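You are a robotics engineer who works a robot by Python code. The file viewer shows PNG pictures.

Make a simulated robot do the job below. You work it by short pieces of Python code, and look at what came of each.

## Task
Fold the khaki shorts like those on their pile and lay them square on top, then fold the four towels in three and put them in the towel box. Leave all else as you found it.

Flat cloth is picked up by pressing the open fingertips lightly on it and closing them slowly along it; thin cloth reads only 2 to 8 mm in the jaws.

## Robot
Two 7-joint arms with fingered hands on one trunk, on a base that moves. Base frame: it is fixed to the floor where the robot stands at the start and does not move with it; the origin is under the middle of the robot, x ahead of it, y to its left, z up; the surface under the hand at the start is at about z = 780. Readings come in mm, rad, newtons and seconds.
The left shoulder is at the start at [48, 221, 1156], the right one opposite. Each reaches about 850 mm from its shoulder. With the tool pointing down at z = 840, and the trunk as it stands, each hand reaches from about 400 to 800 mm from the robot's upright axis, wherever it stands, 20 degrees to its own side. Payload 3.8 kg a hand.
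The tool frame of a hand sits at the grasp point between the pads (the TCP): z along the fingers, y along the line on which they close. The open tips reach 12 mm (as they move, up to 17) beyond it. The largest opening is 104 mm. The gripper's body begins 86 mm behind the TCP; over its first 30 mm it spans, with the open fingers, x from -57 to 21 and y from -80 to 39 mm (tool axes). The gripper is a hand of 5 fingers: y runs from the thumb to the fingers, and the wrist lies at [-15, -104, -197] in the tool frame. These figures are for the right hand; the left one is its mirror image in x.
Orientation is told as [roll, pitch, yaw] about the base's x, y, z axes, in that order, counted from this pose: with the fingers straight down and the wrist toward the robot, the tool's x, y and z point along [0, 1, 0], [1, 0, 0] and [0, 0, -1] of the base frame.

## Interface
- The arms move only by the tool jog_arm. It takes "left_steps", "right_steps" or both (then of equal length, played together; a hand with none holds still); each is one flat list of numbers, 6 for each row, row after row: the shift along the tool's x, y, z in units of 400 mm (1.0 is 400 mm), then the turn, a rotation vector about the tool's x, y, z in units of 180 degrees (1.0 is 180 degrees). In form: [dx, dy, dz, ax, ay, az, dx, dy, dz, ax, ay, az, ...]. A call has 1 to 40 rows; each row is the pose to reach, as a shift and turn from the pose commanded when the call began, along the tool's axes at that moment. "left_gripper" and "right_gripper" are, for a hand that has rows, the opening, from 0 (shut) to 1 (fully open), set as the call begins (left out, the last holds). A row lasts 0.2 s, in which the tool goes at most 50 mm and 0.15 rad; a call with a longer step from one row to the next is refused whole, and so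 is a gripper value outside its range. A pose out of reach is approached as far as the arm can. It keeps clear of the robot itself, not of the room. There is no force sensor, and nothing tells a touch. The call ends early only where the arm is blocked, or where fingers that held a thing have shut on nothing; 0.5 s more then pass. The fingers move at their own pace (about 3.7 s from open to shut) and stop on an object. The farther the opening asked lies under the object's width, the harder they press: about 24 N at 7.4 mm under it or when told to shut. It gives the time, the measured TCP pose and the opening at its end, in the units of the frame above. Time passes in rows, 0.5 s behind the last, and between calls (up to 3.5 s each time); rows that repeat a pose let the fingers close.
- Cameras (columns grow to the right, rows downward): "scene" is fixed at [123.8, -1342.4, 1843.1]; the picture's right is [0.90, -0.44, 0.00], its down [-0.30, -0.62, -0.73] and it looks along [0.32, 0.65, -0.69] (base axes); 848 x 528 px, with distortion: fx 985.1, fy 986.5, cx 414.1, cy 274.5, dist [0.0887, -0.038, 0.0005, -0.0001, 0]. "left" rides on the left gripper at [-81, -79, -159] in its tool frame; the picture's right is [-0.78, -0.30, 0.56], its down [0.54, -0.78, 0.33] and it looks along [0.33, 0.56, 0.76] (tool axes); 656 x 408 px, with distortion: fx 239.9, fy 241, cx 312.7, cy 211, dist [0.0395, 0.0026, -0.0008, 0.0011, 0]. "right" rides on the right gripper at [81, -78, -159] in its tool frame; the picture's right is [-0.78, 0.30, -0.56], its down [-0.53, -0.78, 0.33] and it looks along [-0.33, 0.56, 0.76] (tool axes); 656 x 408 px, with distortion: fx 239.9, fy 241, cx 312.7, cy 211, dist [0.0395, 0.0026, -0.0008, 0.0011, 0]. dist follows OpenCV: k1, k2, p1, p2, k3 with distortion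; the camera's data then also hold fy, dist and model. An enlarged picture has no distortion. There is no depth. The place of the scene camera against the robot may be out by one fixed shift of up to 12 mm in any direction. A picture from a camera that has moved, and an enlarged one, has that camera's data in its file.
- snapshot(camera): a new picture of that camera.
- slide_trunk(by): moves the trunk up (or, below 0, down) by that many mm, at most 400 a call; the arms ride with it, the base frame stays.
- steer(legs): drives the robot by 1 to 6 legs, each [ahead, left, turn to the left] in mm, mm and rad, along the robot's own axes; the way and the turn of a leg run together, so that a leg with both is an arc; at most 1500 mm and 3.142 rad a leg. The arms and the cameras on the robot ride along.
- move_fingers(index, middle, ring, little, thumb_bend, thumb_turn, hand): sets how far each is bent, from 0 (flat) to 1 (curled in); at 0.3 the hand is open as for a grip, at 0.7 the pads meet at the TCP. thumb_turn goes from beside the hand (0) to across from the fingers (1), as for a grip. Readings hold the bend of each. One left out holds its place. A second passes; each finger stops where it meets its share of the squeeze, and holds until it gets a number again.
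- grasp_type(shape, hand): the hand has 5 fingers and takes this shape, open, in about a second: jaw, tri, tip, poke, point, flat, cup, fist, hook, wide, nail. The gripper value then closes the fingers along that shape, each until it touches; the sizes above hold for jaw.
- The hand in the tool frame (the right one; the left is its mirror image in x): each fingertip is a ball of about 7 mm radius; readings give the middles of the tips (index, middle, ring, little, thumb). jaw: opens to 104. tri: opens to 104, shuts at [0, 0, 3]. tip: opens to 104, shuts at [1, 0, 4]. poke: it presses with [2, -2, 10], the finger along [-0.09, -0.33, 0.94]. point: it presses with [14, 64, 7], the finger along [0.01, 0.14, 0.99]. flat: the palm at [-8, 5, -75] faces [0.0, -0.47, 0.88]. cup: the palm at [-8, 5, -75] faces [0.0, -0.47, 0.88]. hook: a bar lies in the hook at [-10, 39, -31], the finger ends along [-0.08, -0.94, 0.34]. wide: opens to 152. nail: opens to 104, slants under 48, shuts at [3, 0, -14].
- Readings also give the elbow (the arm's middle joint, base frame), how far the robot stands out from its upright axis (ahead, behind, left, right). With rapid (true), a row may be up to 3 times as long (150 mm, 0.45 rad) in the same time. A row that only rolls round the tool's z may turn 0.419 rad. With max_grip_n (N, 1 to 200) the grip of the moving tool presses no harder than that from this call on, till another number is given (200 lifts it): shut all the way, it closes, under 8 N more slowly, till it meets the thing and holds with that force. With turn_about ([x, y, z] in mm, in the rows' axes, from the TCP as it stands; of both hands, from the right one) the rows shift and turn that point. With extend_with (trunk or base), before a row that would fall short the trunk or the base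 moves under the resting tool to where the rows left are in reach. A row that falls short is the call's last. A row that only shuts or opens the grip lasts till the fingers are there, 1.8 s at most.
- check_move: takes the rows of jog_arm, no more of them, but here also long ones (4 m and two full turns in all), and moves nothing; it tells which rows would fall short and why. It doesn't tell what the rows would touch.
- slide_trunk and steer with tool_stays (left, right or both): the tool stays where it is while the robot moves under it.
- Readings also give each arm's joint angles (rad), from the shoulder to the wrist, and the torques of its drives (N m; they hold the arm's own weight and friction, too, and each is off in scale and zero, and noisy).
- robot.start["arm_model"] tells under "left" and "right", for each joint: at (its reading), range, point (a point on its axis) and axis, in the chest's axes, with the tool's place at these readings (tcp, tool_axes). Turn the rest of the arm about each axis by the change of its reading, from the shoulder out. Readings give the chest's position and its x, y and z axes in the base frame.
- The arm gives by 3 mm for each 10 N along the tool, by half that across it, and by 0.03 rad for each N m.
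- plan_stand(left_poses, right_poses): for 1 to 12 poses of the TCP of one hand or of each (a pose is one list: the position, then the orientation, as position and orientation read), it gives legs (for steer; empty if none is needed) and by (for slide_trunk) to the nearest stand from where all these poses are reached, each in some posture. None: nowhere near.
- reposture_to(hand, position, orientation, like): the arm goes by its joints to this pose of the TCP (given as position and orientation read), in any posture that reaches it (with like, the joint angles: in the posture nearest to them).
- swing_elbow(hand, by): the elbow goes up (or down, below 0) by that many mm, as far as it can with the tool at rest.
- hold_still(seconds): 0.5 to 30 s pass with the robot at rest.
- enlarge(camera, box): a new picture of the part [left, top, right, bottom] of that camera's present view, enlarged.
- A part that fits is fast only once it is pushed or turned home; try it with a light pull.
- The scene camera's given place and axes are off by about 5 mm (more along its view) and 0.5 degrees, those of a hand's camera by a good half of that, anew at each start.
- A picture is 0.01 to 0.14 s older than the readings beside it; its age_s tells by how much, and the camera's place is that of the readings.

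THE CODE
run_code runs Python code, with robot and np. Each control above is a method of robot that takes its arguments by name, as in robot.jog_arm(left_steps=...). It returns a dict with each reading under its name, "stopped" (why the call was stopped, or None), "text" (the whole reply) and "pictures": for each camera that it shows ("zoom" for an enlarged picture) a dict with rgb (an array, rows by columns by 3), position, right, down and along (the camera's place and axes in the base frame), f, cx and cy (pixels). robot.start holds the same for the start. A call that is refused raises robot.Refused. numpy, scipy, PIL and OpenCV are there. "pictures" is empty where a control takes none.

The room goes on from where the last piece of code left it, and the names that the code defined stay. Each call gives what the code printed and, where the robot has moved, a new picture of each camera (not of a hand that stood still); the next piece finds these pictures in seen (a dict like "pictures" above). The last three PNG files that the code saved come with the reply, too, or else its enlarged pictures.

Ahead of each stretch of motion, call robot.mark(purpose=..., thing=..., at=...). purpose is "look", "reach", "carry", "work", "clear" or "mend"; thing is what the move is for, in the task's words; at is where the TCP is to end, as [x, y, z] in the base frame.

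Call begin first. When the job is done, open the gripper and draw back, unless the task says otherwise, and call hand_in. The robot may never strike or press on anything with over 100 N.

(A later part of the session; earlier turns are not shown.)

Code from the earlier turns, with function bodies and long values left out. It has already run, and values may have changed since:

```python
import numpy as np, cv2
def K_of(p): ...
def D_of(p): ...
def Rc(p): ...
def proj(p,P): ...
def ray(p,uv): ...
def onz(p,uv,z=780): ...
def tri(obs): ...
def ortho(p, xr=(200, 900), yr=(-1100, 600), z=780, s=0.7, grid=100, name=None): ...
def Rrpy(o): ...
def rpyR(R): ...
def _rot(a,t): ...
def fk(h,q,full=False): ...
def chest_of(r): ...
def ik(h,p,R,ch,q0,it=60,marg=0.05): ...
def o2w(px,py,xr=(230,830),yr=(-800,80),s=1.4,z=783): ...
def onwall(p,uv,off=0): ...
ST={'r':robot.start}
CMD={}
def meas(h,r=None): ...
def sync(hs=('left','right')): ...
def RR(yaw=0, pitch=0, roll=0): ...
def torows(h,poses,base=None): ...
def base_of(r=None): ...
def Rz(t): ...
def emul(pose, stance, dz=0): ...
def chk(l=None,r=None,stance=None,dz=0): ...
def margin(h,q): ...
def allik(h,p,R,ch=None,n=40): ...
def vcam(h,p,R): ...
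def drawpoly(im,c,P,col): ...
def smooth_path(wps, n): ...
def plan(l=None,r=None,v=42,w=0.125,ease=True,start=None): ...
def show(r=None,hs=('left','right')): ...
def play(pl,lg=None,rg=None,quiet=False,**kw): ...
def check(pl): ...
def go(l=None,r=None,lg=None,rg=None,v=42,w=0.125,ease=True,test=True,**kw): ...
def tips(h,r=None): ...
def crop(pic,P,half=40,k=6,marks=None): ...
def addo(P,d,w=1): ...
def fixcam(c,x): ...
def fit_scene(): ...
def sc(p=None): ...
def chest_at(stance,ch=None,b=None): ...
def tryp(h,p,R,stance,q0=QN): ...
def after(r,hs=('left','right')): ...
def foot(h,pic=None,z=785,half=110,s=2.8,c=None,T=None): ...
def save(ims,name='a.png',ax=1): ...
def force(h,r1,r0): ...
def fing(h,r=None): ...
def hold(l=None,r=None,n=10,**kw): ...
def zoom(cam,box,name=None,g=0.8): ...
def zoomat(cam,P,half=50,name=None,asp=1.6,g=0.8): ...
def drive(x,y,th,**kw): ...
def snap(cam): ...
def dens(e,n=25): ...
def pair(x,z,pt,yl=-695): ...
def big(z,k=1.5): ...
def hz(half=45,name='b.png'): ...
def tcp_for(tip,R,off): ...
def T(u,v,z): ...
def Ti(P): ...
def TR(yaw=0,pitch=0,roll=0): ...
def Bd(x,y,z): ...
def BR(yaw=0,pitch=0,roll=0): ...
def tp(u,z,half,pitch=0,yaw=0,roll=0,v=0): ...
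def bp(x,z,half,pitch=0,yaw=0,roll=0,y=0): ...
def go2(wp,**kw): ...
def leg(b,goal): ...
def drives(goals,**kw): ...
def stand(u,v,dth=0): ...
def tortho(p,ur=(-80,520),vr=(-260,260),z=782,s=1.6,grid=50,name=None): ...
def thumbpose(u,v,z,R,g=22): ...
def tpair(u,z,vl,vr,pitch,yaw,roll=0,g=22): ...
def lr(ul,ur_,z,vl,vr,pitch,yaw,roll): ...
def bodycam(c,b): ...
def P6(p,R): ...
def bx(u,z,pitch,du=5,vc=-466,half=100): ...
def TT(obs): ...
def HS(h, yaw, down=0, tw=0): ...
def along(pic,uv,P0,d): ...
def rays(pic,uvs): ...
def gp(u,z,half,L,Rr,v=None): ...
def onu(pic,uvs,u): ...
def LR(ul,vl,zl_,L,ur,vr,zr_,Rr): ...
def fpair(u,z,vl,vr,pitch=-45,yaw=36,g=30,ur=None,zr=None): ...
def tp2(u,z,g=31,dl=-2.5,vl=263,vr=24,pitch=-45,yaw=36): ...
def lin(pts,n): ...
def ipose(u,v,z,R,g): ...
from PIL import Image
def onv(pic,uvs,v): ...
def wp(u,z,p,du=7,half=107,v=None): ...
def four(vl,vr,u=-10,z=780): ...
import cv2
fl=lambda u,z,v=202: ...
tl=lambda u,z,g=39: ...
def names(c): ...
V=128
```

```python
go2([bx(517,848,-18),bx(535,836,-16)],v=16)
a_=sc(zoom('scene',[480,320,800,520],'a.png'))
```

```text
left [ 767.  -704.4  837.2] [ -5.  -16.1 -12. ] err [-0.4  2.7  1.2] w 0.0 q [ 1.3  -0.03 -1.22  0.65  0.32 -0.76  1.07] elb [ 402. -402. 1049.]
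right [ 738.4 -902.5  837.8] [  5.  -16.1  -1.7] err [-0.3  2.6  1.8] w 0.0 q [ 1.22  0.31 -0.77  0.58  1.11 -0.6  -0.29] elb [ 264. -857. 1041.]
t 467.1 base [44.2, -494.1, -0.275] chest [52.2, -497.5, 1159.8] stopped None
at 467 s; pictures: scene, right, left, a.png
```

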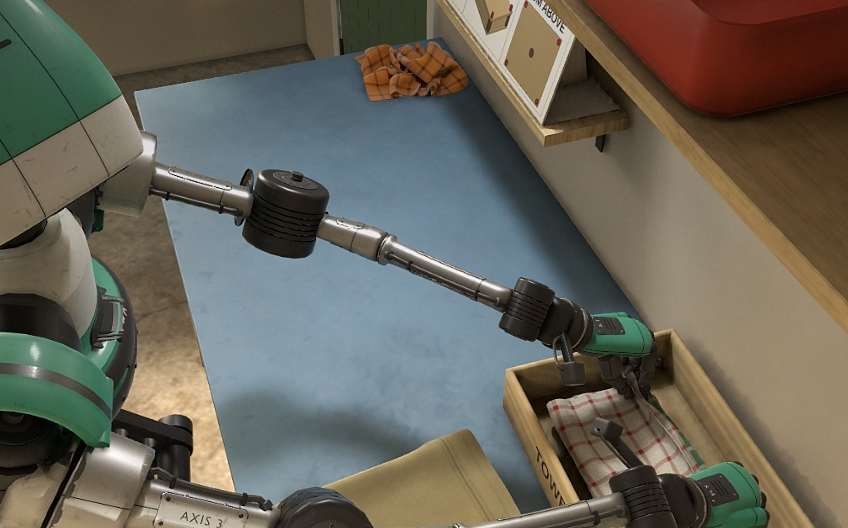

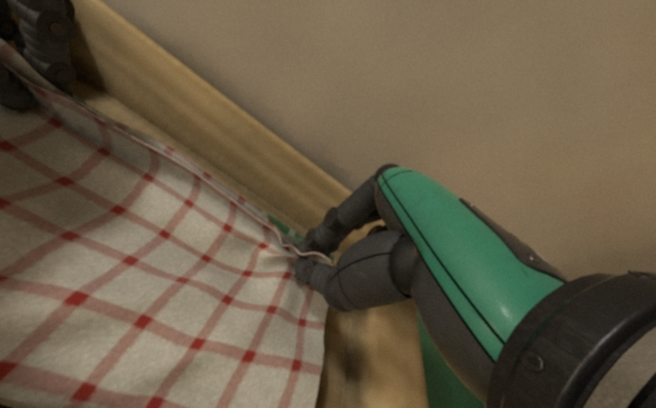

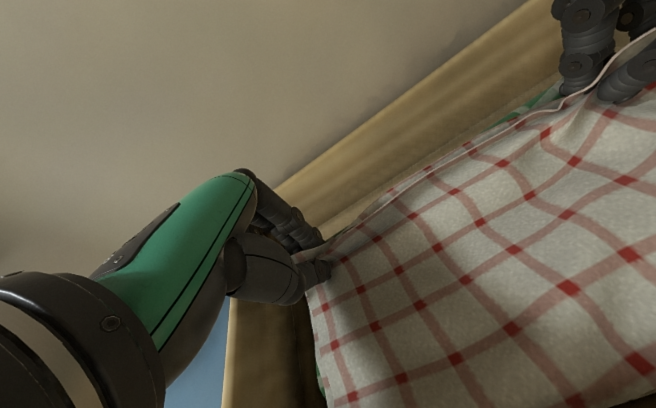

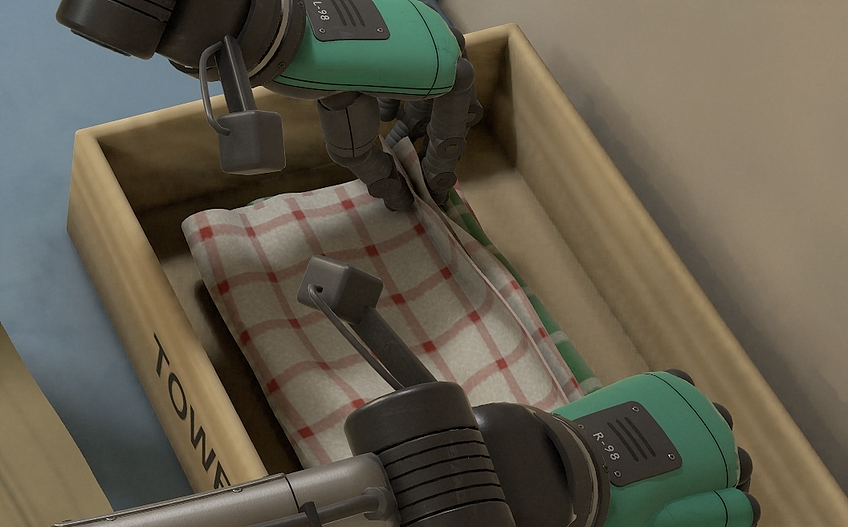

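```python
robot.mark(purpose='clear',thing='white towel',at=T(475,-466,940).tolist())
e_=bx(542,838,-17)
print(robot.check_move(left_steps=torows('left',[e_[0]]),right_steps=torows('right',[e_[1]]))['text'][:200])
hold(l=e_[0],r=e_[1],n=8,lg=0.4,rg=0.4)
go2([bx(542,876,-18),bx(478,942,-14,half=112)],v=26)
a_=sc(zoom('scene',[480,320,800,520],'a.png'))
```

```text
every row is in reach
left fingertips at the last pose, as now bent (base frame): [[778.0, -713.0, 836.0], [782.0, -697.0, 835.0], [780.0, -678.0, 836.0], [782.0, -663.0, 847.0], [766.0, -704.0, 832.0
left [ 773.9 -705.6  838.5] [ -5.2 -17.1 -11.9] err [-0.4  2.3  0.5] w 41.7 q [ 1.33 -0.04 -1.27  0.59  0.35 -0.72  1.09] elb [ 402. -408. 1056.]
right [ 744.7 -903.5  840. ] [  4.9 -17.2  -1.7] err [-1.   2.4  2. ] w 42.1 q [ 1.24  0.28 -0.75  0.52  1.14 -0.58 -0.34] elb [ 270. -851. 1046.]
t 469.6 base [44.2, -494.1, -0.275] chest [52.3, -497.5, 1159.5] stopped None
left [ 711.3 -686.6  943.6] [ -5.4 -13.8 -11.8] err [-0.9  1.8  1.6] w 41.7 q [ 1.39  0.24 -1.24  1.25  0.47 -1.17  1.12] elb [ 430. -329. 1074.]
right [ 679.4 -907.4  944.2] [  4.8 -14.1  -1.6] err [-1.3  2.8  2.2] w 42.1 q [ 1.19  0.64 -0.8   1.21  1.01 -0.9   0.12] elb [ 205. -933. 1050.]
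t 472.2 base [44.2, -494.1, -0.275] chest [52.7, -497.6, 1158.8] stopped None
at 472 s; pictures: scene, right, left, a.png
```

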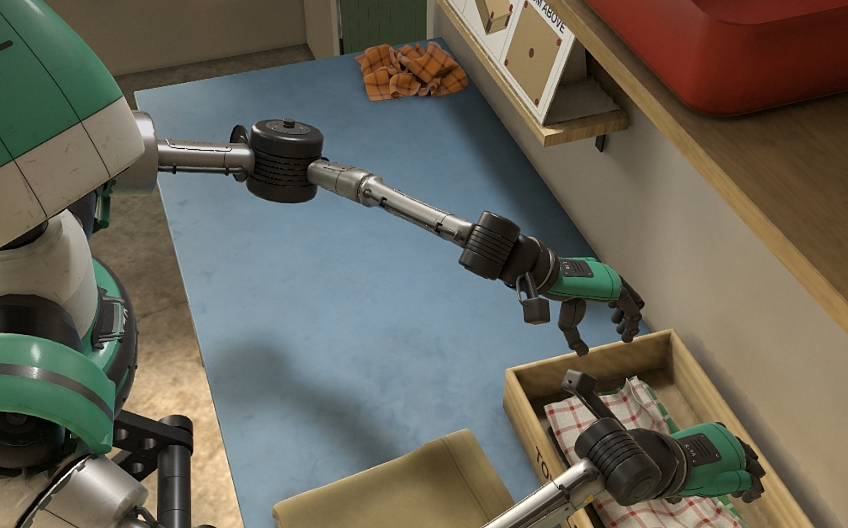

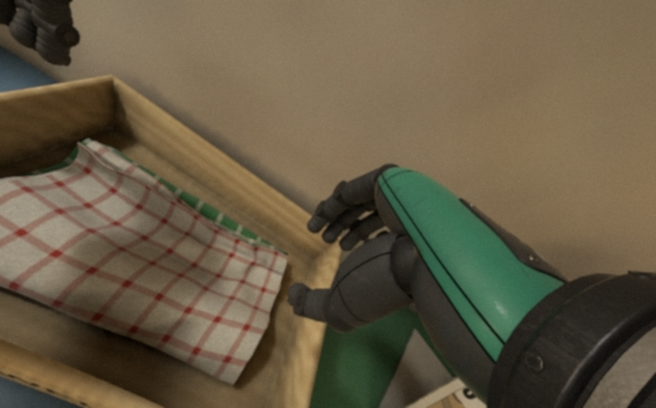

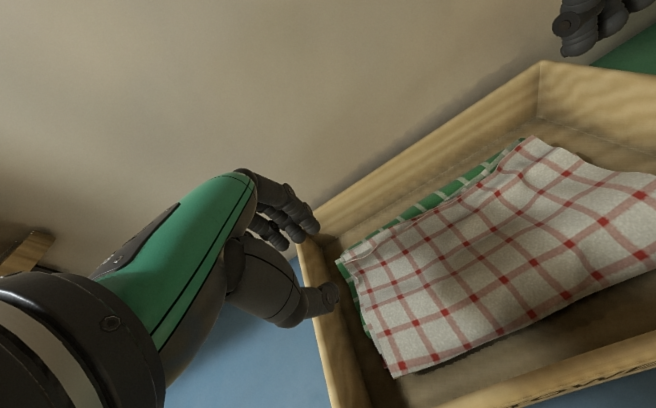

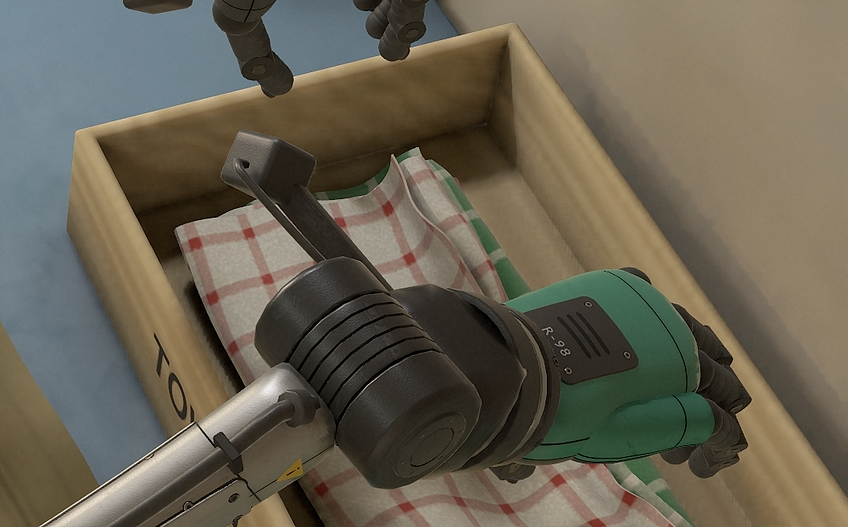

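```python
robot.mark(purpose='reach',thing='orange towel',at=T(440,570,800).tolist())
go2([((Bd(640,10,968),BR(-12,-17,-3)),(Bd(630,-205,968),BR(18,-17,3))),((Bd(540,108,955),BR(-25,-20,0)),(Bd(540,-108,955),BR(25,-20,0)))],lg=0.45,rg=0.45)
drives([stand(-300,560)]); sync()
print(Ti(CMD['left'][0]),Ti(CMD['right'][0]))
```

```text
left [ 593.1 -534.1  955.8] [ -0.1 -20.  -40.9] err [-0.1  2.7  0.8] w 46.0 q [ 1.24  1.05 -1.22  2.14  0.69 -0.86  0.83] elb [ 364. -105. 1088.]
right [ 533.6 -741.5  956.4] [  0. -20.   9.] err [-1.   3.2  1.4] w 46.0 q [ 0.88  0.91 -0.81  2.14  0.64 -1.02  0.64] elb [ 115. -970. 1024.]
t 474.6 base [44.2, -494.1, -0.275] chest [52.3, -497.6, 1159.5] stopped None
asked [ 4.54170e+01  3.11582e+02 -1.19000e-01] got [48.1, 316.2, -0.125] None t 480.2
[[241.34369576 674.42025512 955.2       ]] [[239.22436199 458.24866026 956.5       ]]
at 480 s; pictures: scene, right, left
```

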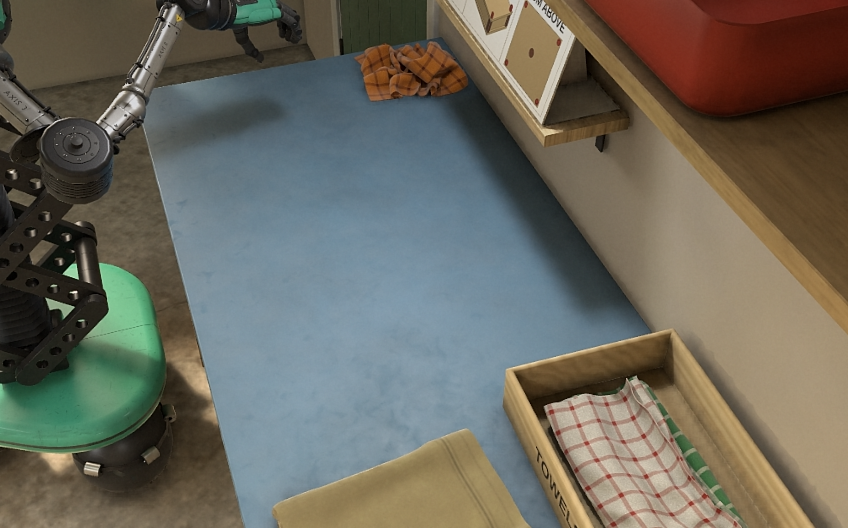

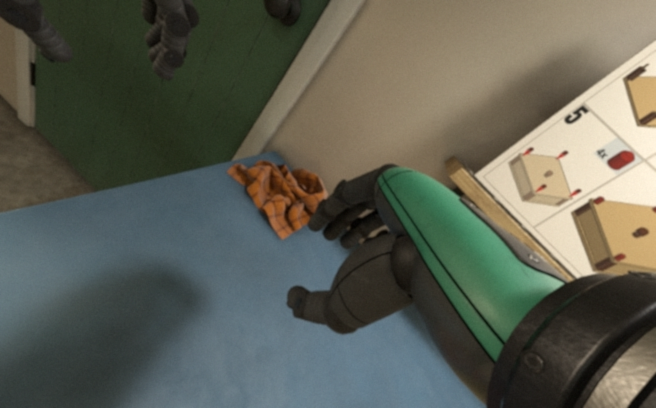

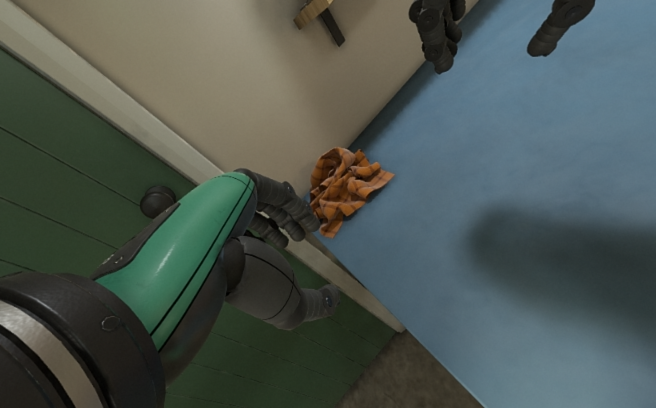

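```python
C=T(510,560,795)
zl=zoomat('left',C,52,g=0.65);zr=zoomat('right',C,52,g=0.65);zs=sc(zoomat('scene',C,44,g=0.7))
Image.fromarray(zl['g']).resize((1312,824),Image.BICUBIC).save('a.png');Image.fromarray(zr['g']).resize((1312,824),Image.BICUBIC).save('b.png');Image.fromarray(zs['g']).resize((1272,791),Image.BICUBIC).save('c.png')
```

```text
at 480 s; pictures: a.png, b.png, c.png
```

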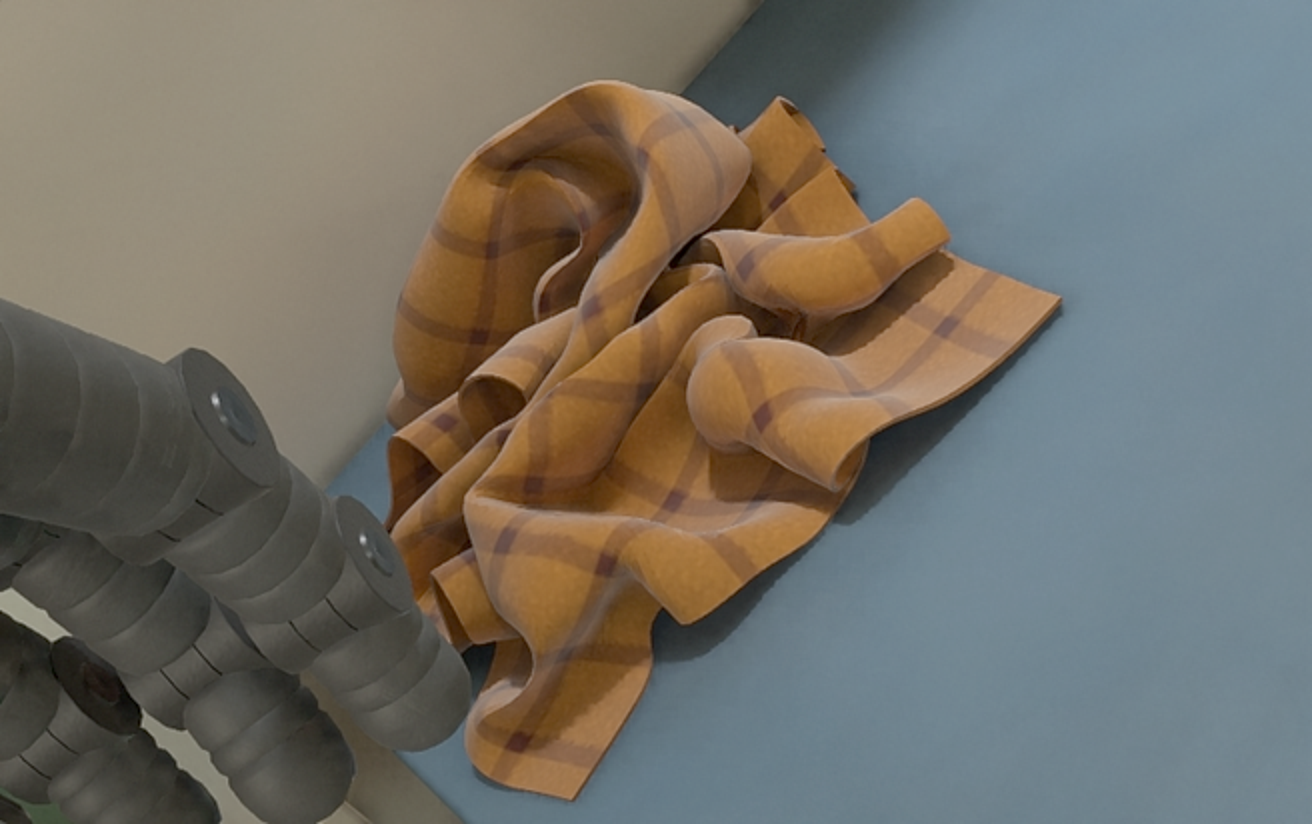

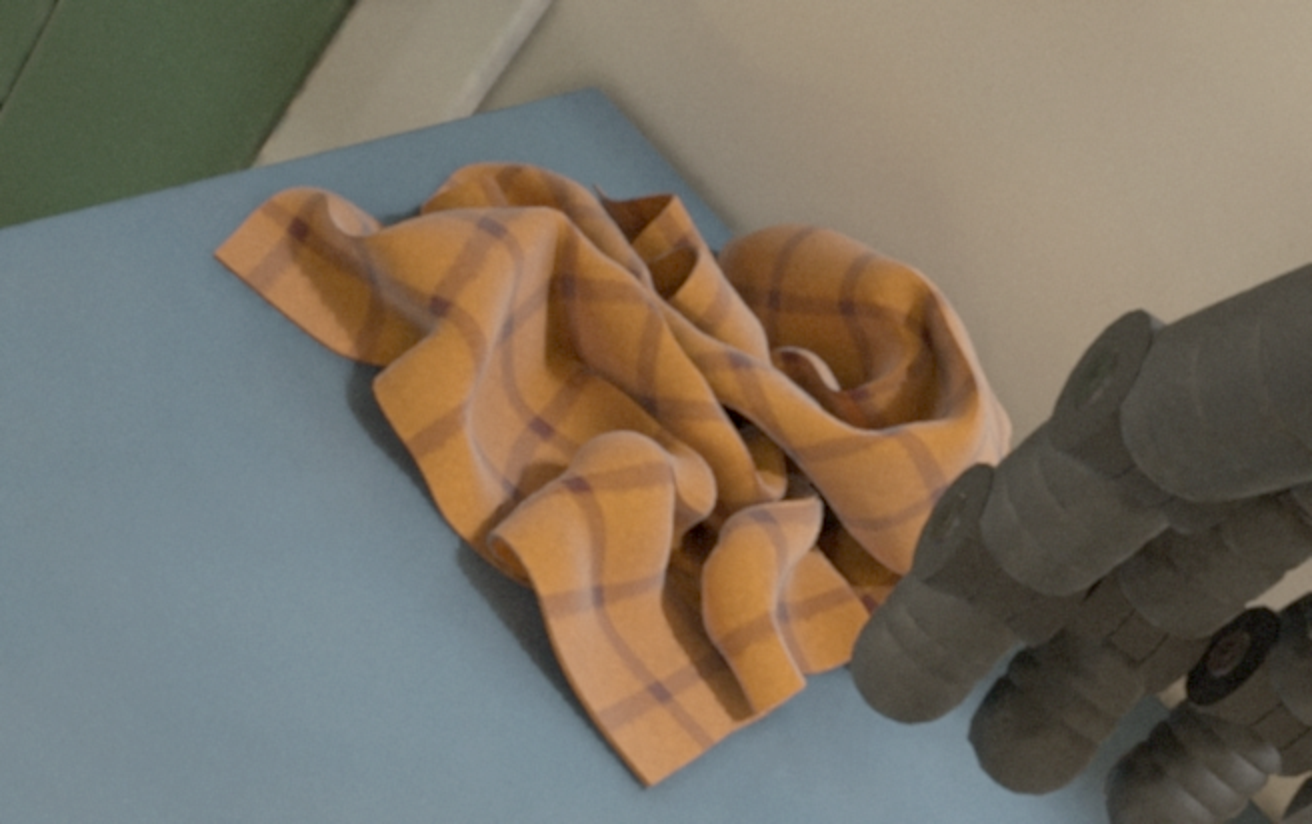

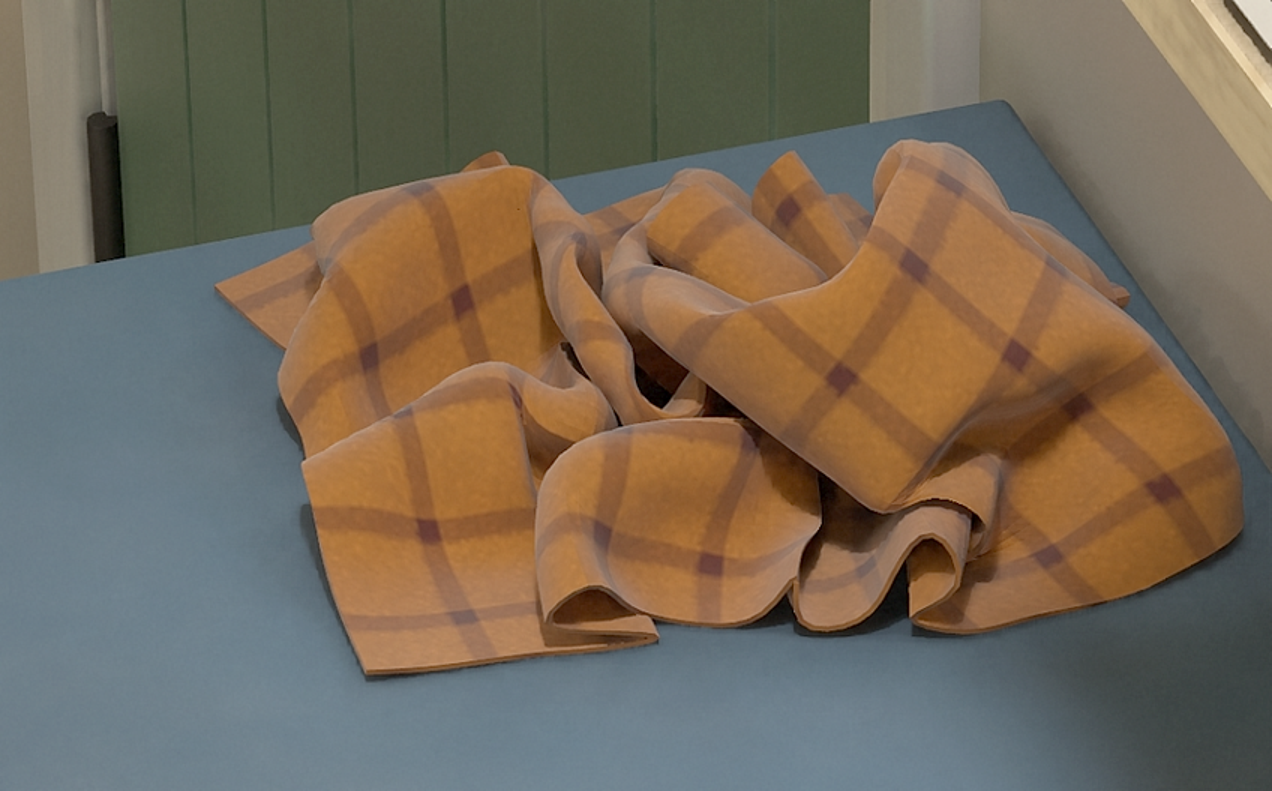

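```python
def tt(l=None,r=None,s=None):
    o=[]
    if l: o.append((zl,(l[0]/2,l[1]/2)))
    if r: o.append((zr,(r[0]/2,r[1]/2)))
    if s: o.append((zs,(s[0]/1.5,s[1]/1.5)))
    return TT(o)
print('O1',tt((1061,298),(648,785),(366,674)),tt((1061,298),(648,785)))
print('O4',tt((573,798),(216,255),(216,287)),tt((573,798),(216,255)))
print('dot1',tt((944,327),(658,692),(457,618)))
print('dot2',tt((808,383),(598,595),(428,530)))
print('dot3',tt((762,418),(575,485),(405,415)))
print('dot6',tt((518,743),(298,230)))
print('w1',tt((838,490),(490,540),(303,463)))
print('w2',tt((690,623),(376,383)))
print('d',tt((676,503),(540,427),(370,355)),tt((605,562),(438,308)))
print('S pleat',tt((920,198),(805,680),(590,590)))
print('table corner',Ti(onz(zr,[(595/2,88/2),(0,230/2)],780)),Ti(onz(zs,[(1003/1.5,100/1.5),(0,280/1.5)],780)),Ti(onz(zl,[(465/2,824/2),(325/2,488/2)],780)))
for z,pp in ((zl,[(1061,298),(573,798)]),(zr,[(648,785),(216,255)])): print(Ti(onz(z,np.array(pp)/2,782)))
print(Ti(onz(zs,np.array([(366,674),(216,287)])/1.5,782)))
```

```text
O1 ([425.0, 488.4, 785.6], [5.0, 4.2, 1.0]) ([430.9, 487.1, 781.0], [4.3, 4.3])
O4 ([439.1, 651.8, 784.5], [4.9, 5.1, 0.4]) ([441.6, 652.2, 782.2], [4.9, 4.9])
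dot1 ([450.8, 504.2, 784.8], [5.4, 4.3, 1.4])
dot2 ([455.9, 533.6, 791.7], [13.1, 8.5, 4.9])
dot3 ([454.5, 553.4, 805.6], [4.7, 4.2, 0.6])
dot6 ([467.8, 651.0, 785.3], [5.0, 5.0])
w1 ([431.3, 556.5, 794.4], [3.7, 5.0, 1.5])
w2 ([444.2, 602.7, 789.6], [4.2, 4.2])
d ([456.4, 576.5, 806.6], [8.2, 8.4, 3.2]) ([454.7, 605.5, 811.5], [5.0, 5.0])
S pleat ([473.7, 481.4, 801.3], [3.7, 2.3, 1.5])
table corner [[631.61501753 671.29374982 780.        ]
 [388.86946258 671.63981618 780.        ]] [[639.71682381 678.00662985 780.        ]
 [395.29302801 679.31686279 780.        ]] [[477.18917143 675.44081731 780.        ]
 [654.6219235  628.87572653 780.        ]]
[[436.35581448 486.01010511 782.        ]
 [449.58940844 652.46735385 782.        ]]
[[423.21280663 486.76769529 782.        ]
 [434.29918898 649.91840197 782.        ]]
[[425.41429392 493.29701137 782.        ]
 [440.21989961 656.51631154 782.        ]]
at 480 s; pictures: none, as the robot has not moved
```

```python
def fp(ul,vl,zl_,ur,vr,zr_,pitch=6,yaw=30,g=30):
    Rl,Rr=TR(-yaw,pitch,0),TR(yaw,pitch,0)
    return (tcp_for(T(ul,vl,zl_),Rl,[-6,g,3]),Rl),(tcp_for(T(ur,vr,zr_),Rr,[6,g,3]),Rr)
st=stand(-222,566)
for w_ in (fp(459,630,789,448,513,789),fp(300,668,789,300,463,789)):
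    tryp('left',*w_[0],st);tryp('right',*w_[1],st)
st=stand(-370,566)
for w_ in (fp(150,668,789,150,463,789),fp(2,668,789,2,463,789)):
    tryp('left',*w_[0],st);tryp('right',*w_[1],st)
```

```text
left [787. 314. 795.] err 0.0 0.0 [ 1.27  0.35 -1.25  0.99  1.1  -0.94  0.08] elb [ 308.  296. 1044.] wr [ 594.  139. 1002.]
right [758. 159. 795.] err 0.2 0.0 [ 1.26  0.38 -1.26  1.08  1.07 -0.95  0.15] elb [ 306. -303. 1041.] wr [ 582. -128. 1002.]
left [634. 370. 795.] err 0.0 0.0 [ 1.08  0.86 -1.27  1.86  0.89 -1.02  0.5 ] elb [ 222.  425. 1037.] wr [ 435.  177. 1002.]
right [605. 127. 795.] err 0.0 0.0 [ 1.07  0.88 -1.26  1.87  0.89 -1.01  0.5 ] elb [ 222. -427. 1039.] wr [ 435. -178. 1002.]
left [485. 388. 795.] err 0.0 0.0 [ 1.07  0.87 -1.27  1.87  0.88 -1.02  0.51] elb [ 221.  426. 1037.] wr [ 433.  177. 1002.]
right [456. 145. 795.] err 0.0 0.0 [ 1.07  0.88 -1.26  1.88  0.88 -1.01  0.51] elb [ 221. -428. 1039.] wr [ 433. -178. 1002.]
left [338. 406. 795.] err 0.1 0.0 [ 0.88  1.13 -1.3   2.38  0.59 -1.08  0.82] elb [ 152.  474. 1049.] wr [ 285.  177. 1002.]
right [309. 162. 795.] err 0.1 0.0 [ 0.87  1.15 -1.3   2.39  0.59 -1.07  0.82] elb [ 153. -475. 1052.] wr [ 285. -178. 1002.]
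at 480 s; pictures: none, as the robot has not moved
```

```python
drives([stand(-222,566)]); sync()
go2([fp(420,660,900,412,484,900,pitch=-5,yaw=28),fp(455,632,835,445,511,835),fp(458,630,812,448,513,812)],v=32)
r0_=ST['r']
def two(Pl,Pr,half=50,name='a.png'):
    seen['left']=snap('left');seen['right']=snap('right')
    zz=[zoomat('left',Pl,half+25,g=0.7),zoomat('right',Pr,half+25,g=0.7),zoomat('right',Pl,half+25,g=0.7),zoomat('left',Pr,half+25,g=0.7)]
    save([np.concatenate([zz[0]['g'],zz[1]['g']],1),np.concatenate([zz[2]['g'],zz[3]['g']],1)],name,0);return zz
_=two(T(458,635,790),T(448,505,790))
zs=sc(zoomat('scene',C,50,'b.png',g=0.7))
```

```text
asked [ 1.23578e+02  3.08304e+02 -1.19000e-01] got [63.7, 314.6, -0.117] stopped in leg 1: the robot was blocked (the scanner: something stands in the base's way); the commanded pose is now the measured one t 483.0
left [786.3 314.  818.3] [ -0.1   5.8 -36.7] err [-0.   0.2  0.2] w 46.0 q [ 1.44  0.02 -1.22  0.31  1.33 -0.9  -0.32] elb [ 419.  473. 1087.]
right [757.4 159.2 817.9] [-0.2  6.  23.2] err [-0.4 -0.  -0.2] w 46.0 q [ 1.33  0.07 -0.96  0.52  1.   -0.98 -0.2 ] elb [ 364.   59. 1063.]
t 485.4 base [63.6, 314.6, -0.117] chest [73.4, 312.8, 1159.4] stopped None
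at 485 s; pictures: scene, right, left, a.png, b.png
```

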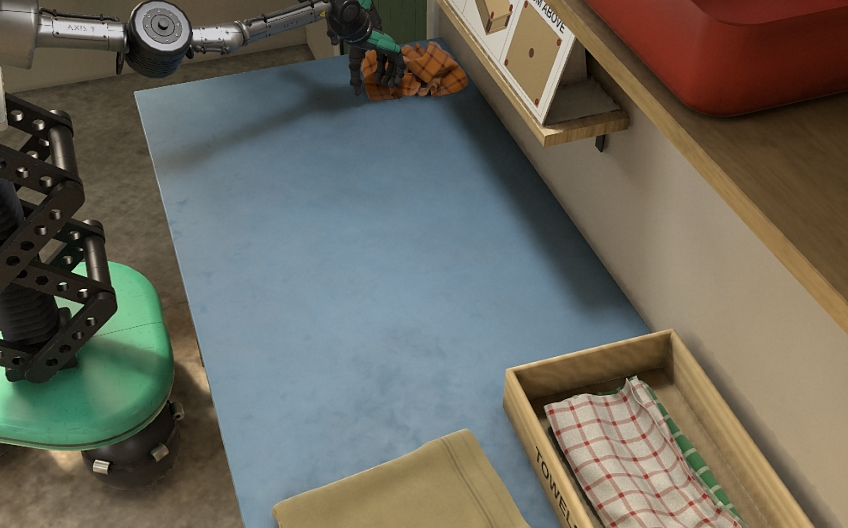

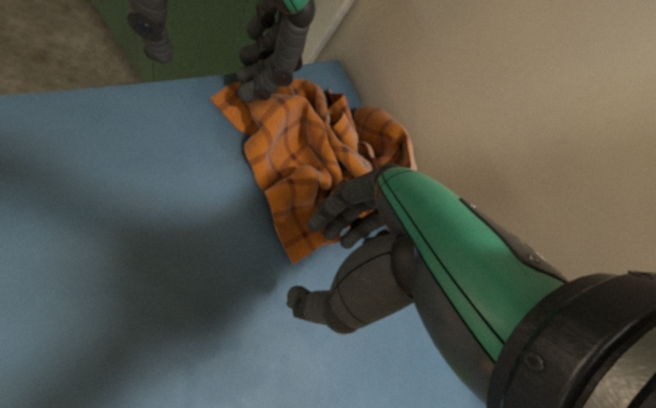

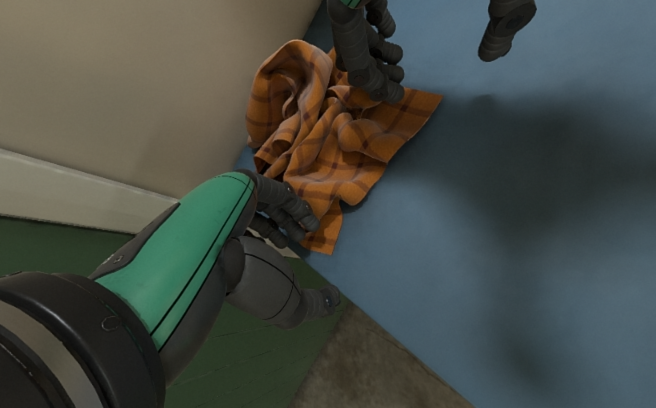

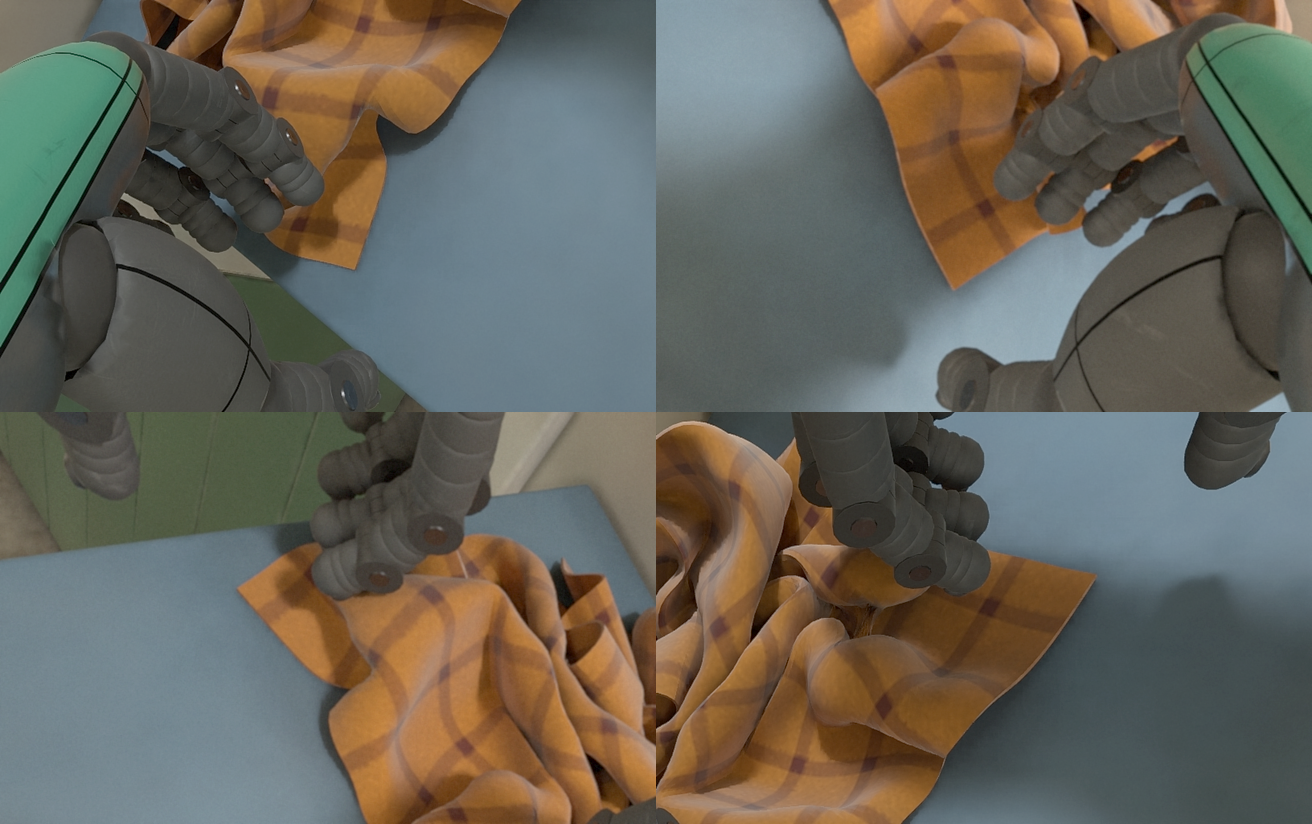

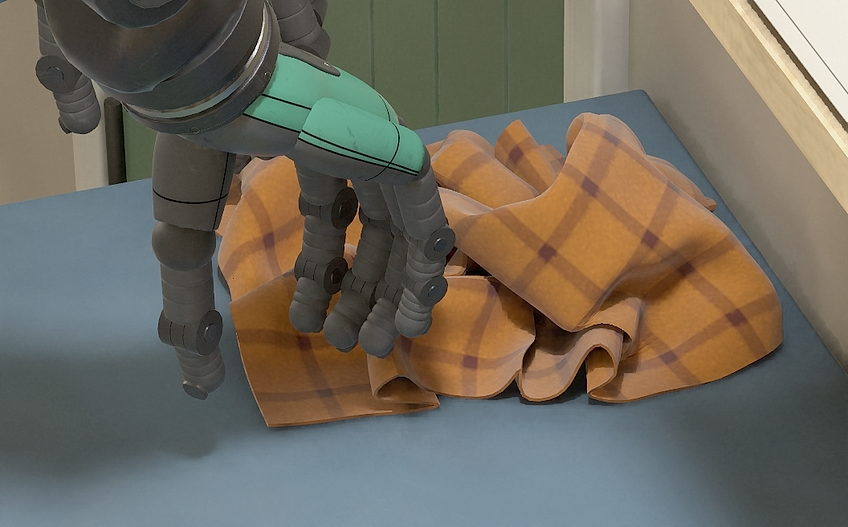

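```python
zz=_;ims=[]
for z,h in ((zz[0],'left'),(zz[1],'right')):
    im=z['g'].copy()
    for P in tips(h):
        Q=np.array(P);Q[2]=782
        q=proj(z,Q)[0];cv2.circle(im,(int(q[0]),int(q[1])),5,(0,255,0),2)
        q=proj(z,P)[0];cv2.circle(im,(int(q[0]),int(q[1])),3,(0,0,255),-1)
    ims.append(im)
    print(h,Ti(tips(h)).round(1))
save(ims,'a.png')
print(Ti(onz(zz[0],[(356,268),(377,195),(298,228)],782)).round(1),Ti(onz(zz[1],[(953-656,289),(900-656,170),(986-656,208)],782)).round(1))
e_=fp(458,630,786,448,513,787)
print(robot.check_move(left_steps=torows('left',[e_[0]]),right_steps=torows('right',[e_[1]]))['text'][:900])
```

```text
left [[457.9 630.  811.6]
 [466.1 645.  810.9]
 [475.9 659.  814.3]
 [486.3 670.4 826.8]
 [408.4 665.6 818.2]]
right [[447.6 513.2 810.4]
 [457.1 498.9 810.1]
 [465.8 484.2 814.7]
 [474.7 472.9 826.6]
 [397.5 478.3 818.1]]
[[441.9 648.7 782. ]
 [449.1 623.7 782. ]
 [470.3 649.4 782. ]] [[426.3 487.6 782. ]
 [431.4 530.9 782. ]
 [453.1 503.8 782. ]]
left hand would fall short: row 1 (row 1: the arm is stretched; short by 17.0 mm and 0.0 rad; the last pose is in reach with the trunk moved by -100.0 mm; with extend_with the robot looks for a place from which the rows are in reach)
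left fingertips at the last pose, as now bent (base frame): [[805.0, 291.0, 785.0], [816.0, 304.0, 785.0], [827.0, 317.0, 789.0], [839.0, 327.0, 801.0], [761.0, 332.0, 792.0]]
right fingertips at the last pose, as now bent (base frame): [[782.0, 176.0, 786.0], [790.0, 161.0, 785.0], [797.0, 145.0, 789.0], [804.0, 133.0, 801.0], [729.0, 147.0, 793.0]]
at 485 s; pictures: scene, a.png
```

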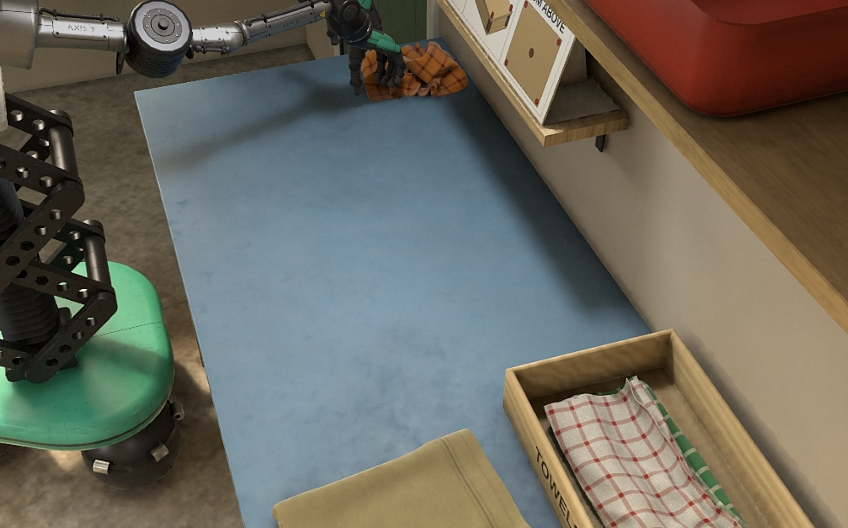

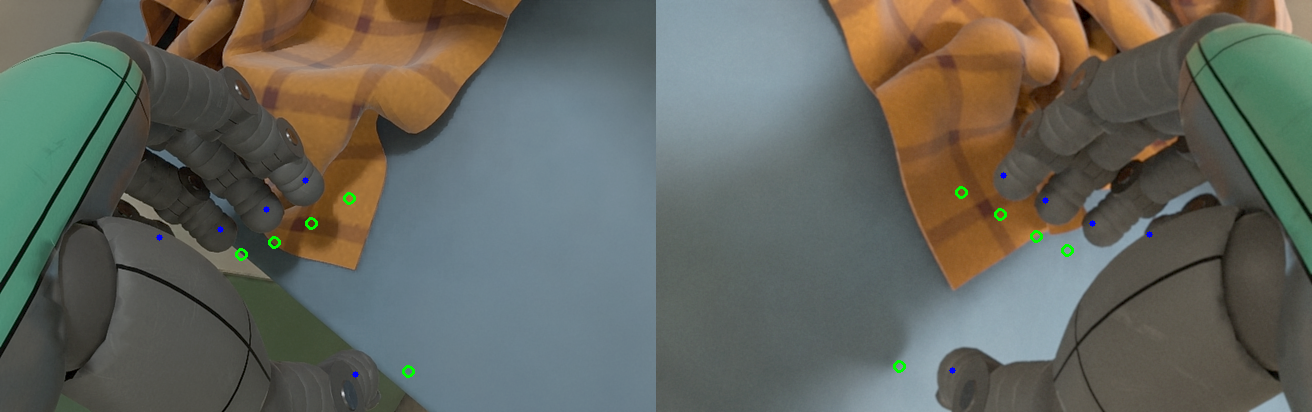

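```python
S_=snap('scene')
for v in (470,500,566): print(v,onv(S_,[(114,300),(102,230),(80,185),(172,360)],v).round())
r_=ST['r'];print({k:v for k,v in r_.items() if k not in ('pictures','text') and ('stand' in k or 'out' in k or 'trunk' in k or 'chest' in k)})
```

```text
470 [[-135.  470.  446.]
 [-120.  470.  627.]
 [-134.  470.  738.]
 [ -56.  470.  236.]]
500 [[-138.  500.  419.]
 [-121.  500.  603.]
 [-136.  500.  717.]
 [ -57.  500.  205.]]
566 [[-142.  566.  359.]
 [-126.  566.  551.]
 [-141.  566.  669.]
 [ -58.  566.  136.]]
{"left joints allow a turn about the tool's z of": [0.0, 0.0], "right joints allow a turn about the tool's z of": [0.873, 0.0], 'trunk travel left (down, up)': [-232.0, 225.0], 'stands out': [790.0, 380.0, 310.0, 340.0], 'chest position': [73.4, 312.8, 1159.4], 'chest axes': [[0.9841, -0.1173, -0.1331], [0.1184, 0.993, 0.0001], [0.1322, -0.0159, 0.9911]]}
at 485 s; pictures: none, as the robot has not moved
```

```python
r_=robot.slide_trunk(by=-100,tool_stays='both');ST['r']=r_;print(r_['stopped']);sync();show()
r0_=ST['r']
go2([fp(463,630,800,448,513,800),fp(463,630,791,448,513,791)],v=8)
for h in ('left','right'): print(h,np.round(Ti(tips(h))[[0,1,4]],1),force(h,ST['r'],r0_))
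```

```text
None
left [786.3 313.9 818.8] [  0.2   5.8 -36.7] err [0. 0. 0.] w 46.0 q [ 1.67  0.38 -1.28  1.03  1.26 -1.13  0.1 ] elb [464. 572. 999.]
right [757.9 159.  819. ] [-0.4  6.  23. ] err [0. 0. 0.] w 46.0 q [ 1.5   0.31 -0.96  1.09  0.98 -1.28  0.08] elb [390. -14. 959.]
t 487.4 base [63.7, 314.6, -0.117] chest [113.7, 308.1, 1050.8] stopped None
left [791.8 312.8 800.3] [  0.    5.8 -36.7] err [ 0.5 -0.4  3.2] w 46.0 q [ 1.64  0.35 -1.28  0.97  1.25 -1.1   0.07] elb [464. 564. 992.]
right [757.1 159.8 796.1] [ 0.3  5.9 23.1] err [-0.7  0.6 -1. ] w 46.0 q [ 1.46  0.31 -0.96  1.07  0.97 -1.24  0.07] elb [387. -13. 949.]
t 488.5 base [63.7, 314.6, -0.117] chest [112.8, 308.0, 1051.2] stopped None
left [[463.5 629.5 793.6]
 [471.7 644.5 792.9]
 [414.  665.1 800.2]] [-0.31982695  0.34471506  6.49456229]
right [[447.3 513.7 788.7]
 [456.7 499.4 788.2]
 [397.1 478.9 796.2]] [-0.64530443 -0.24135521  1.00693273]
at 489 s; pictures: scene, right, left
```

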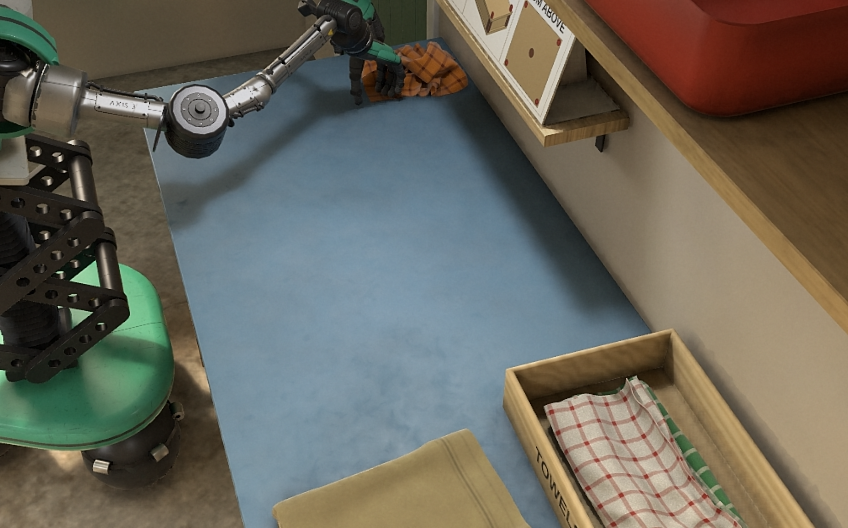

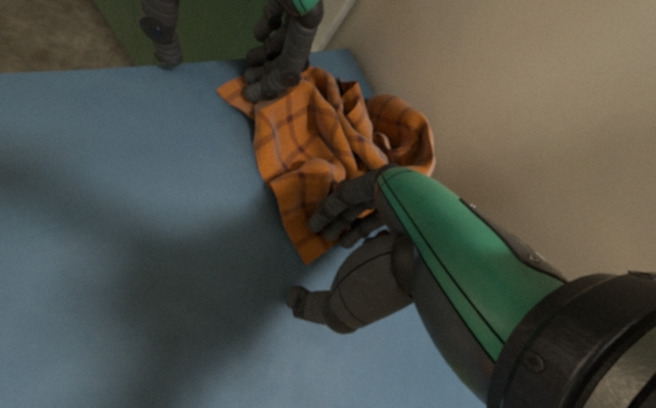

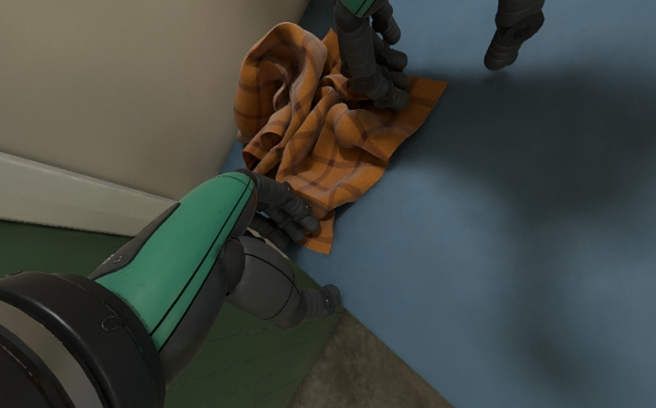

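```python
robot.mark(purpose='work',thing='orange towel',at=T(0,530,795).tolist())
go2([fp(463,630,791,448,513,787.5)],v=4)
print([force(h,ST['r'],r0_).round(1) for h in ('left','right')])
go2([fp(405,632,790.5,396,470,787),fp(340,632,790,340,430,787)],v=16)
for h in ('left','right'): print(h,np.round(Ti(tips(h))[[0,1,4]],1),force(h,ST['r'],r0_))
zs=sc(zoomat('scene',T(420,540,795),66,'b.png',g=0.7))
```

```text
left [791.3 313.  801.2] [ -0.    5.7 -36.7] err [ 0.  -0.2  4.1] w 45.2 q [ 1.64  0.35 -1.28  0.97  1.25 -1.1   0.07] elb [464. 564. 992.]
right [757.  159.8 794.1] [ 0.3  5.8 23.1] err [-0.8  0.6  0.5] w 46.0 q [ 1.46  0.31 -0.96  1.07  0.97 -1.24  0.07] elb [386. -13. 948.]
t 489.0 base [63.7, 314.6, -0.117] chest [112.5, 308.0, 1051.2] stopped None
[array([-0.1,  0.1,  6.8]), array([-0.6, -0.2,  3.4])]
left [670.8 328.9 800.8] [  0.1   5.4 -36.8] err [ 1.4 -0.9  4.7] w 46.0 q [ 1.56  0.71 -1.3   1.7   1.13 -1.18  0.46] elb [428. 664. 979.]
right [641.3  90.4 794.7] [ 0.2  5.4 23.1] err [0.5 0.8 1.6] w 46.4 q [ 1.21  0.76 -0.86  1.73  1.03 -1.32  0.22] elb [ 296. -122.  920.]
t 491.5 base [63.7, 314.6, -0.117] chest [112.4, 308.1, 1051.2] stopped None
left [[343.  630.7 792.9]
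 [349.7 646.1 793.6]
 [291.9 666.8 800.5]] [ 1.20908803 -1.10217645 12.30530066]
right [[340.6 431.1 787.6]
 [350.  416.9 787.1]
 [290.4 396.3 794.5]] [0.36480691 2.20706553 8.41425272]
at 491 s; pictures: scene, right, left, b.png
```

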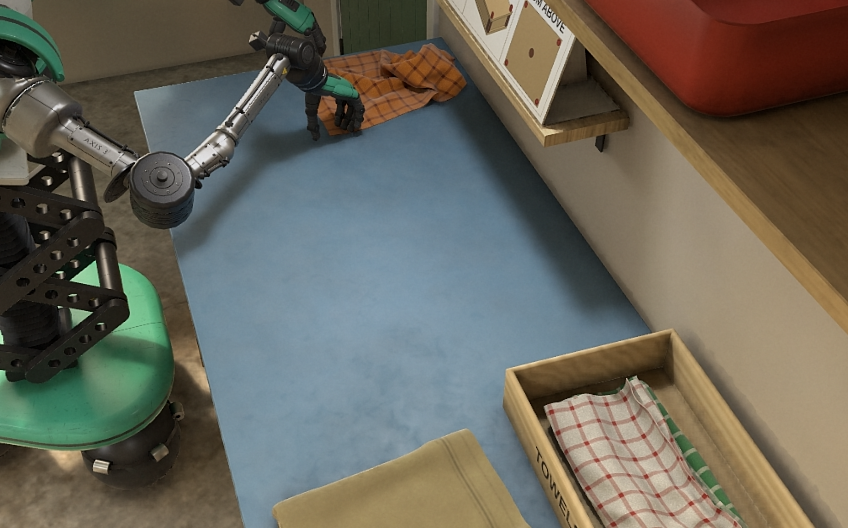

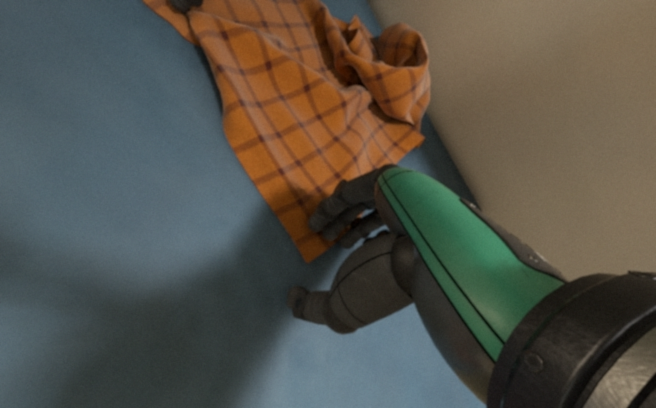

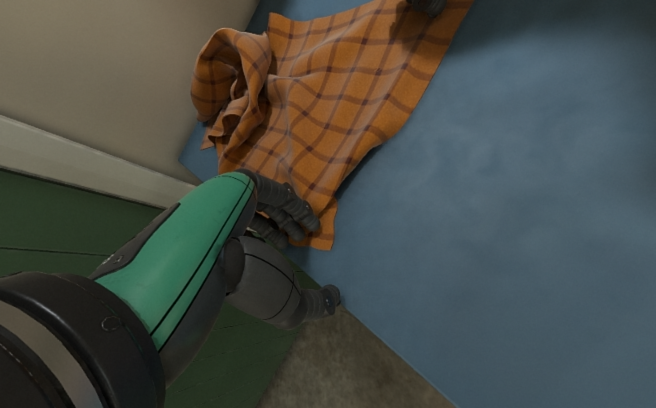

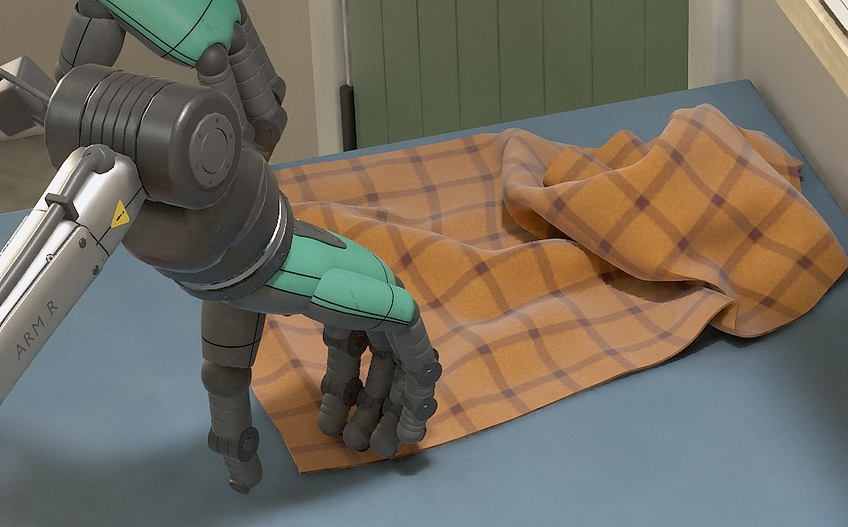

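```python
go2([fp(270,630,791.5,270,412,788),fp(200,628,791.5,200,406,788)],v=18)
for h in ('left','right'): print(h,np.round(Ti(tips(h))[[0,1,4]],1),force(h,ST['r'],r0_))
S_=snap('scene');b=tortho(S_,(100,660),(330,720),782,1.6,50,'b.png')
```

```text
left [530.1 342.4 799.3] [ -0.1   6.  -36.9] err [0.2 0.  1.7] w 45.6 q [ 1.5   0.95 -1.34  2.26  1.01 -1.26  0.79] elb [386. 721. 983.]
right [498.6  82.2 794.3] [ 0.2  5.7 23.1] err [-0.3 -0.1  0.2] w 46.0 q [ 0.96  1.19 -0.77  2.3   1.09 -1.24  0.46] elb [ 190. -189.  956.]
t 493.9 base [63.7, 314.6, -0.117] chest [112.6, 308.4, 1052.2] stopped None
left [[198.8 628.7 791.8]
 [208.3 642.8 791.8]
 [150.7 663.6 799.4]] [-3.27195052  1.97411241 14.9986857 ]
right [[199.8 406.1 787. ]
 [208.6 390.5 787.2]
 [149.6 371.2 794.3]] [-2.05656351  2.10977349 16.94464588]
at 494 s; pictures: scene, right, left, b.png
```

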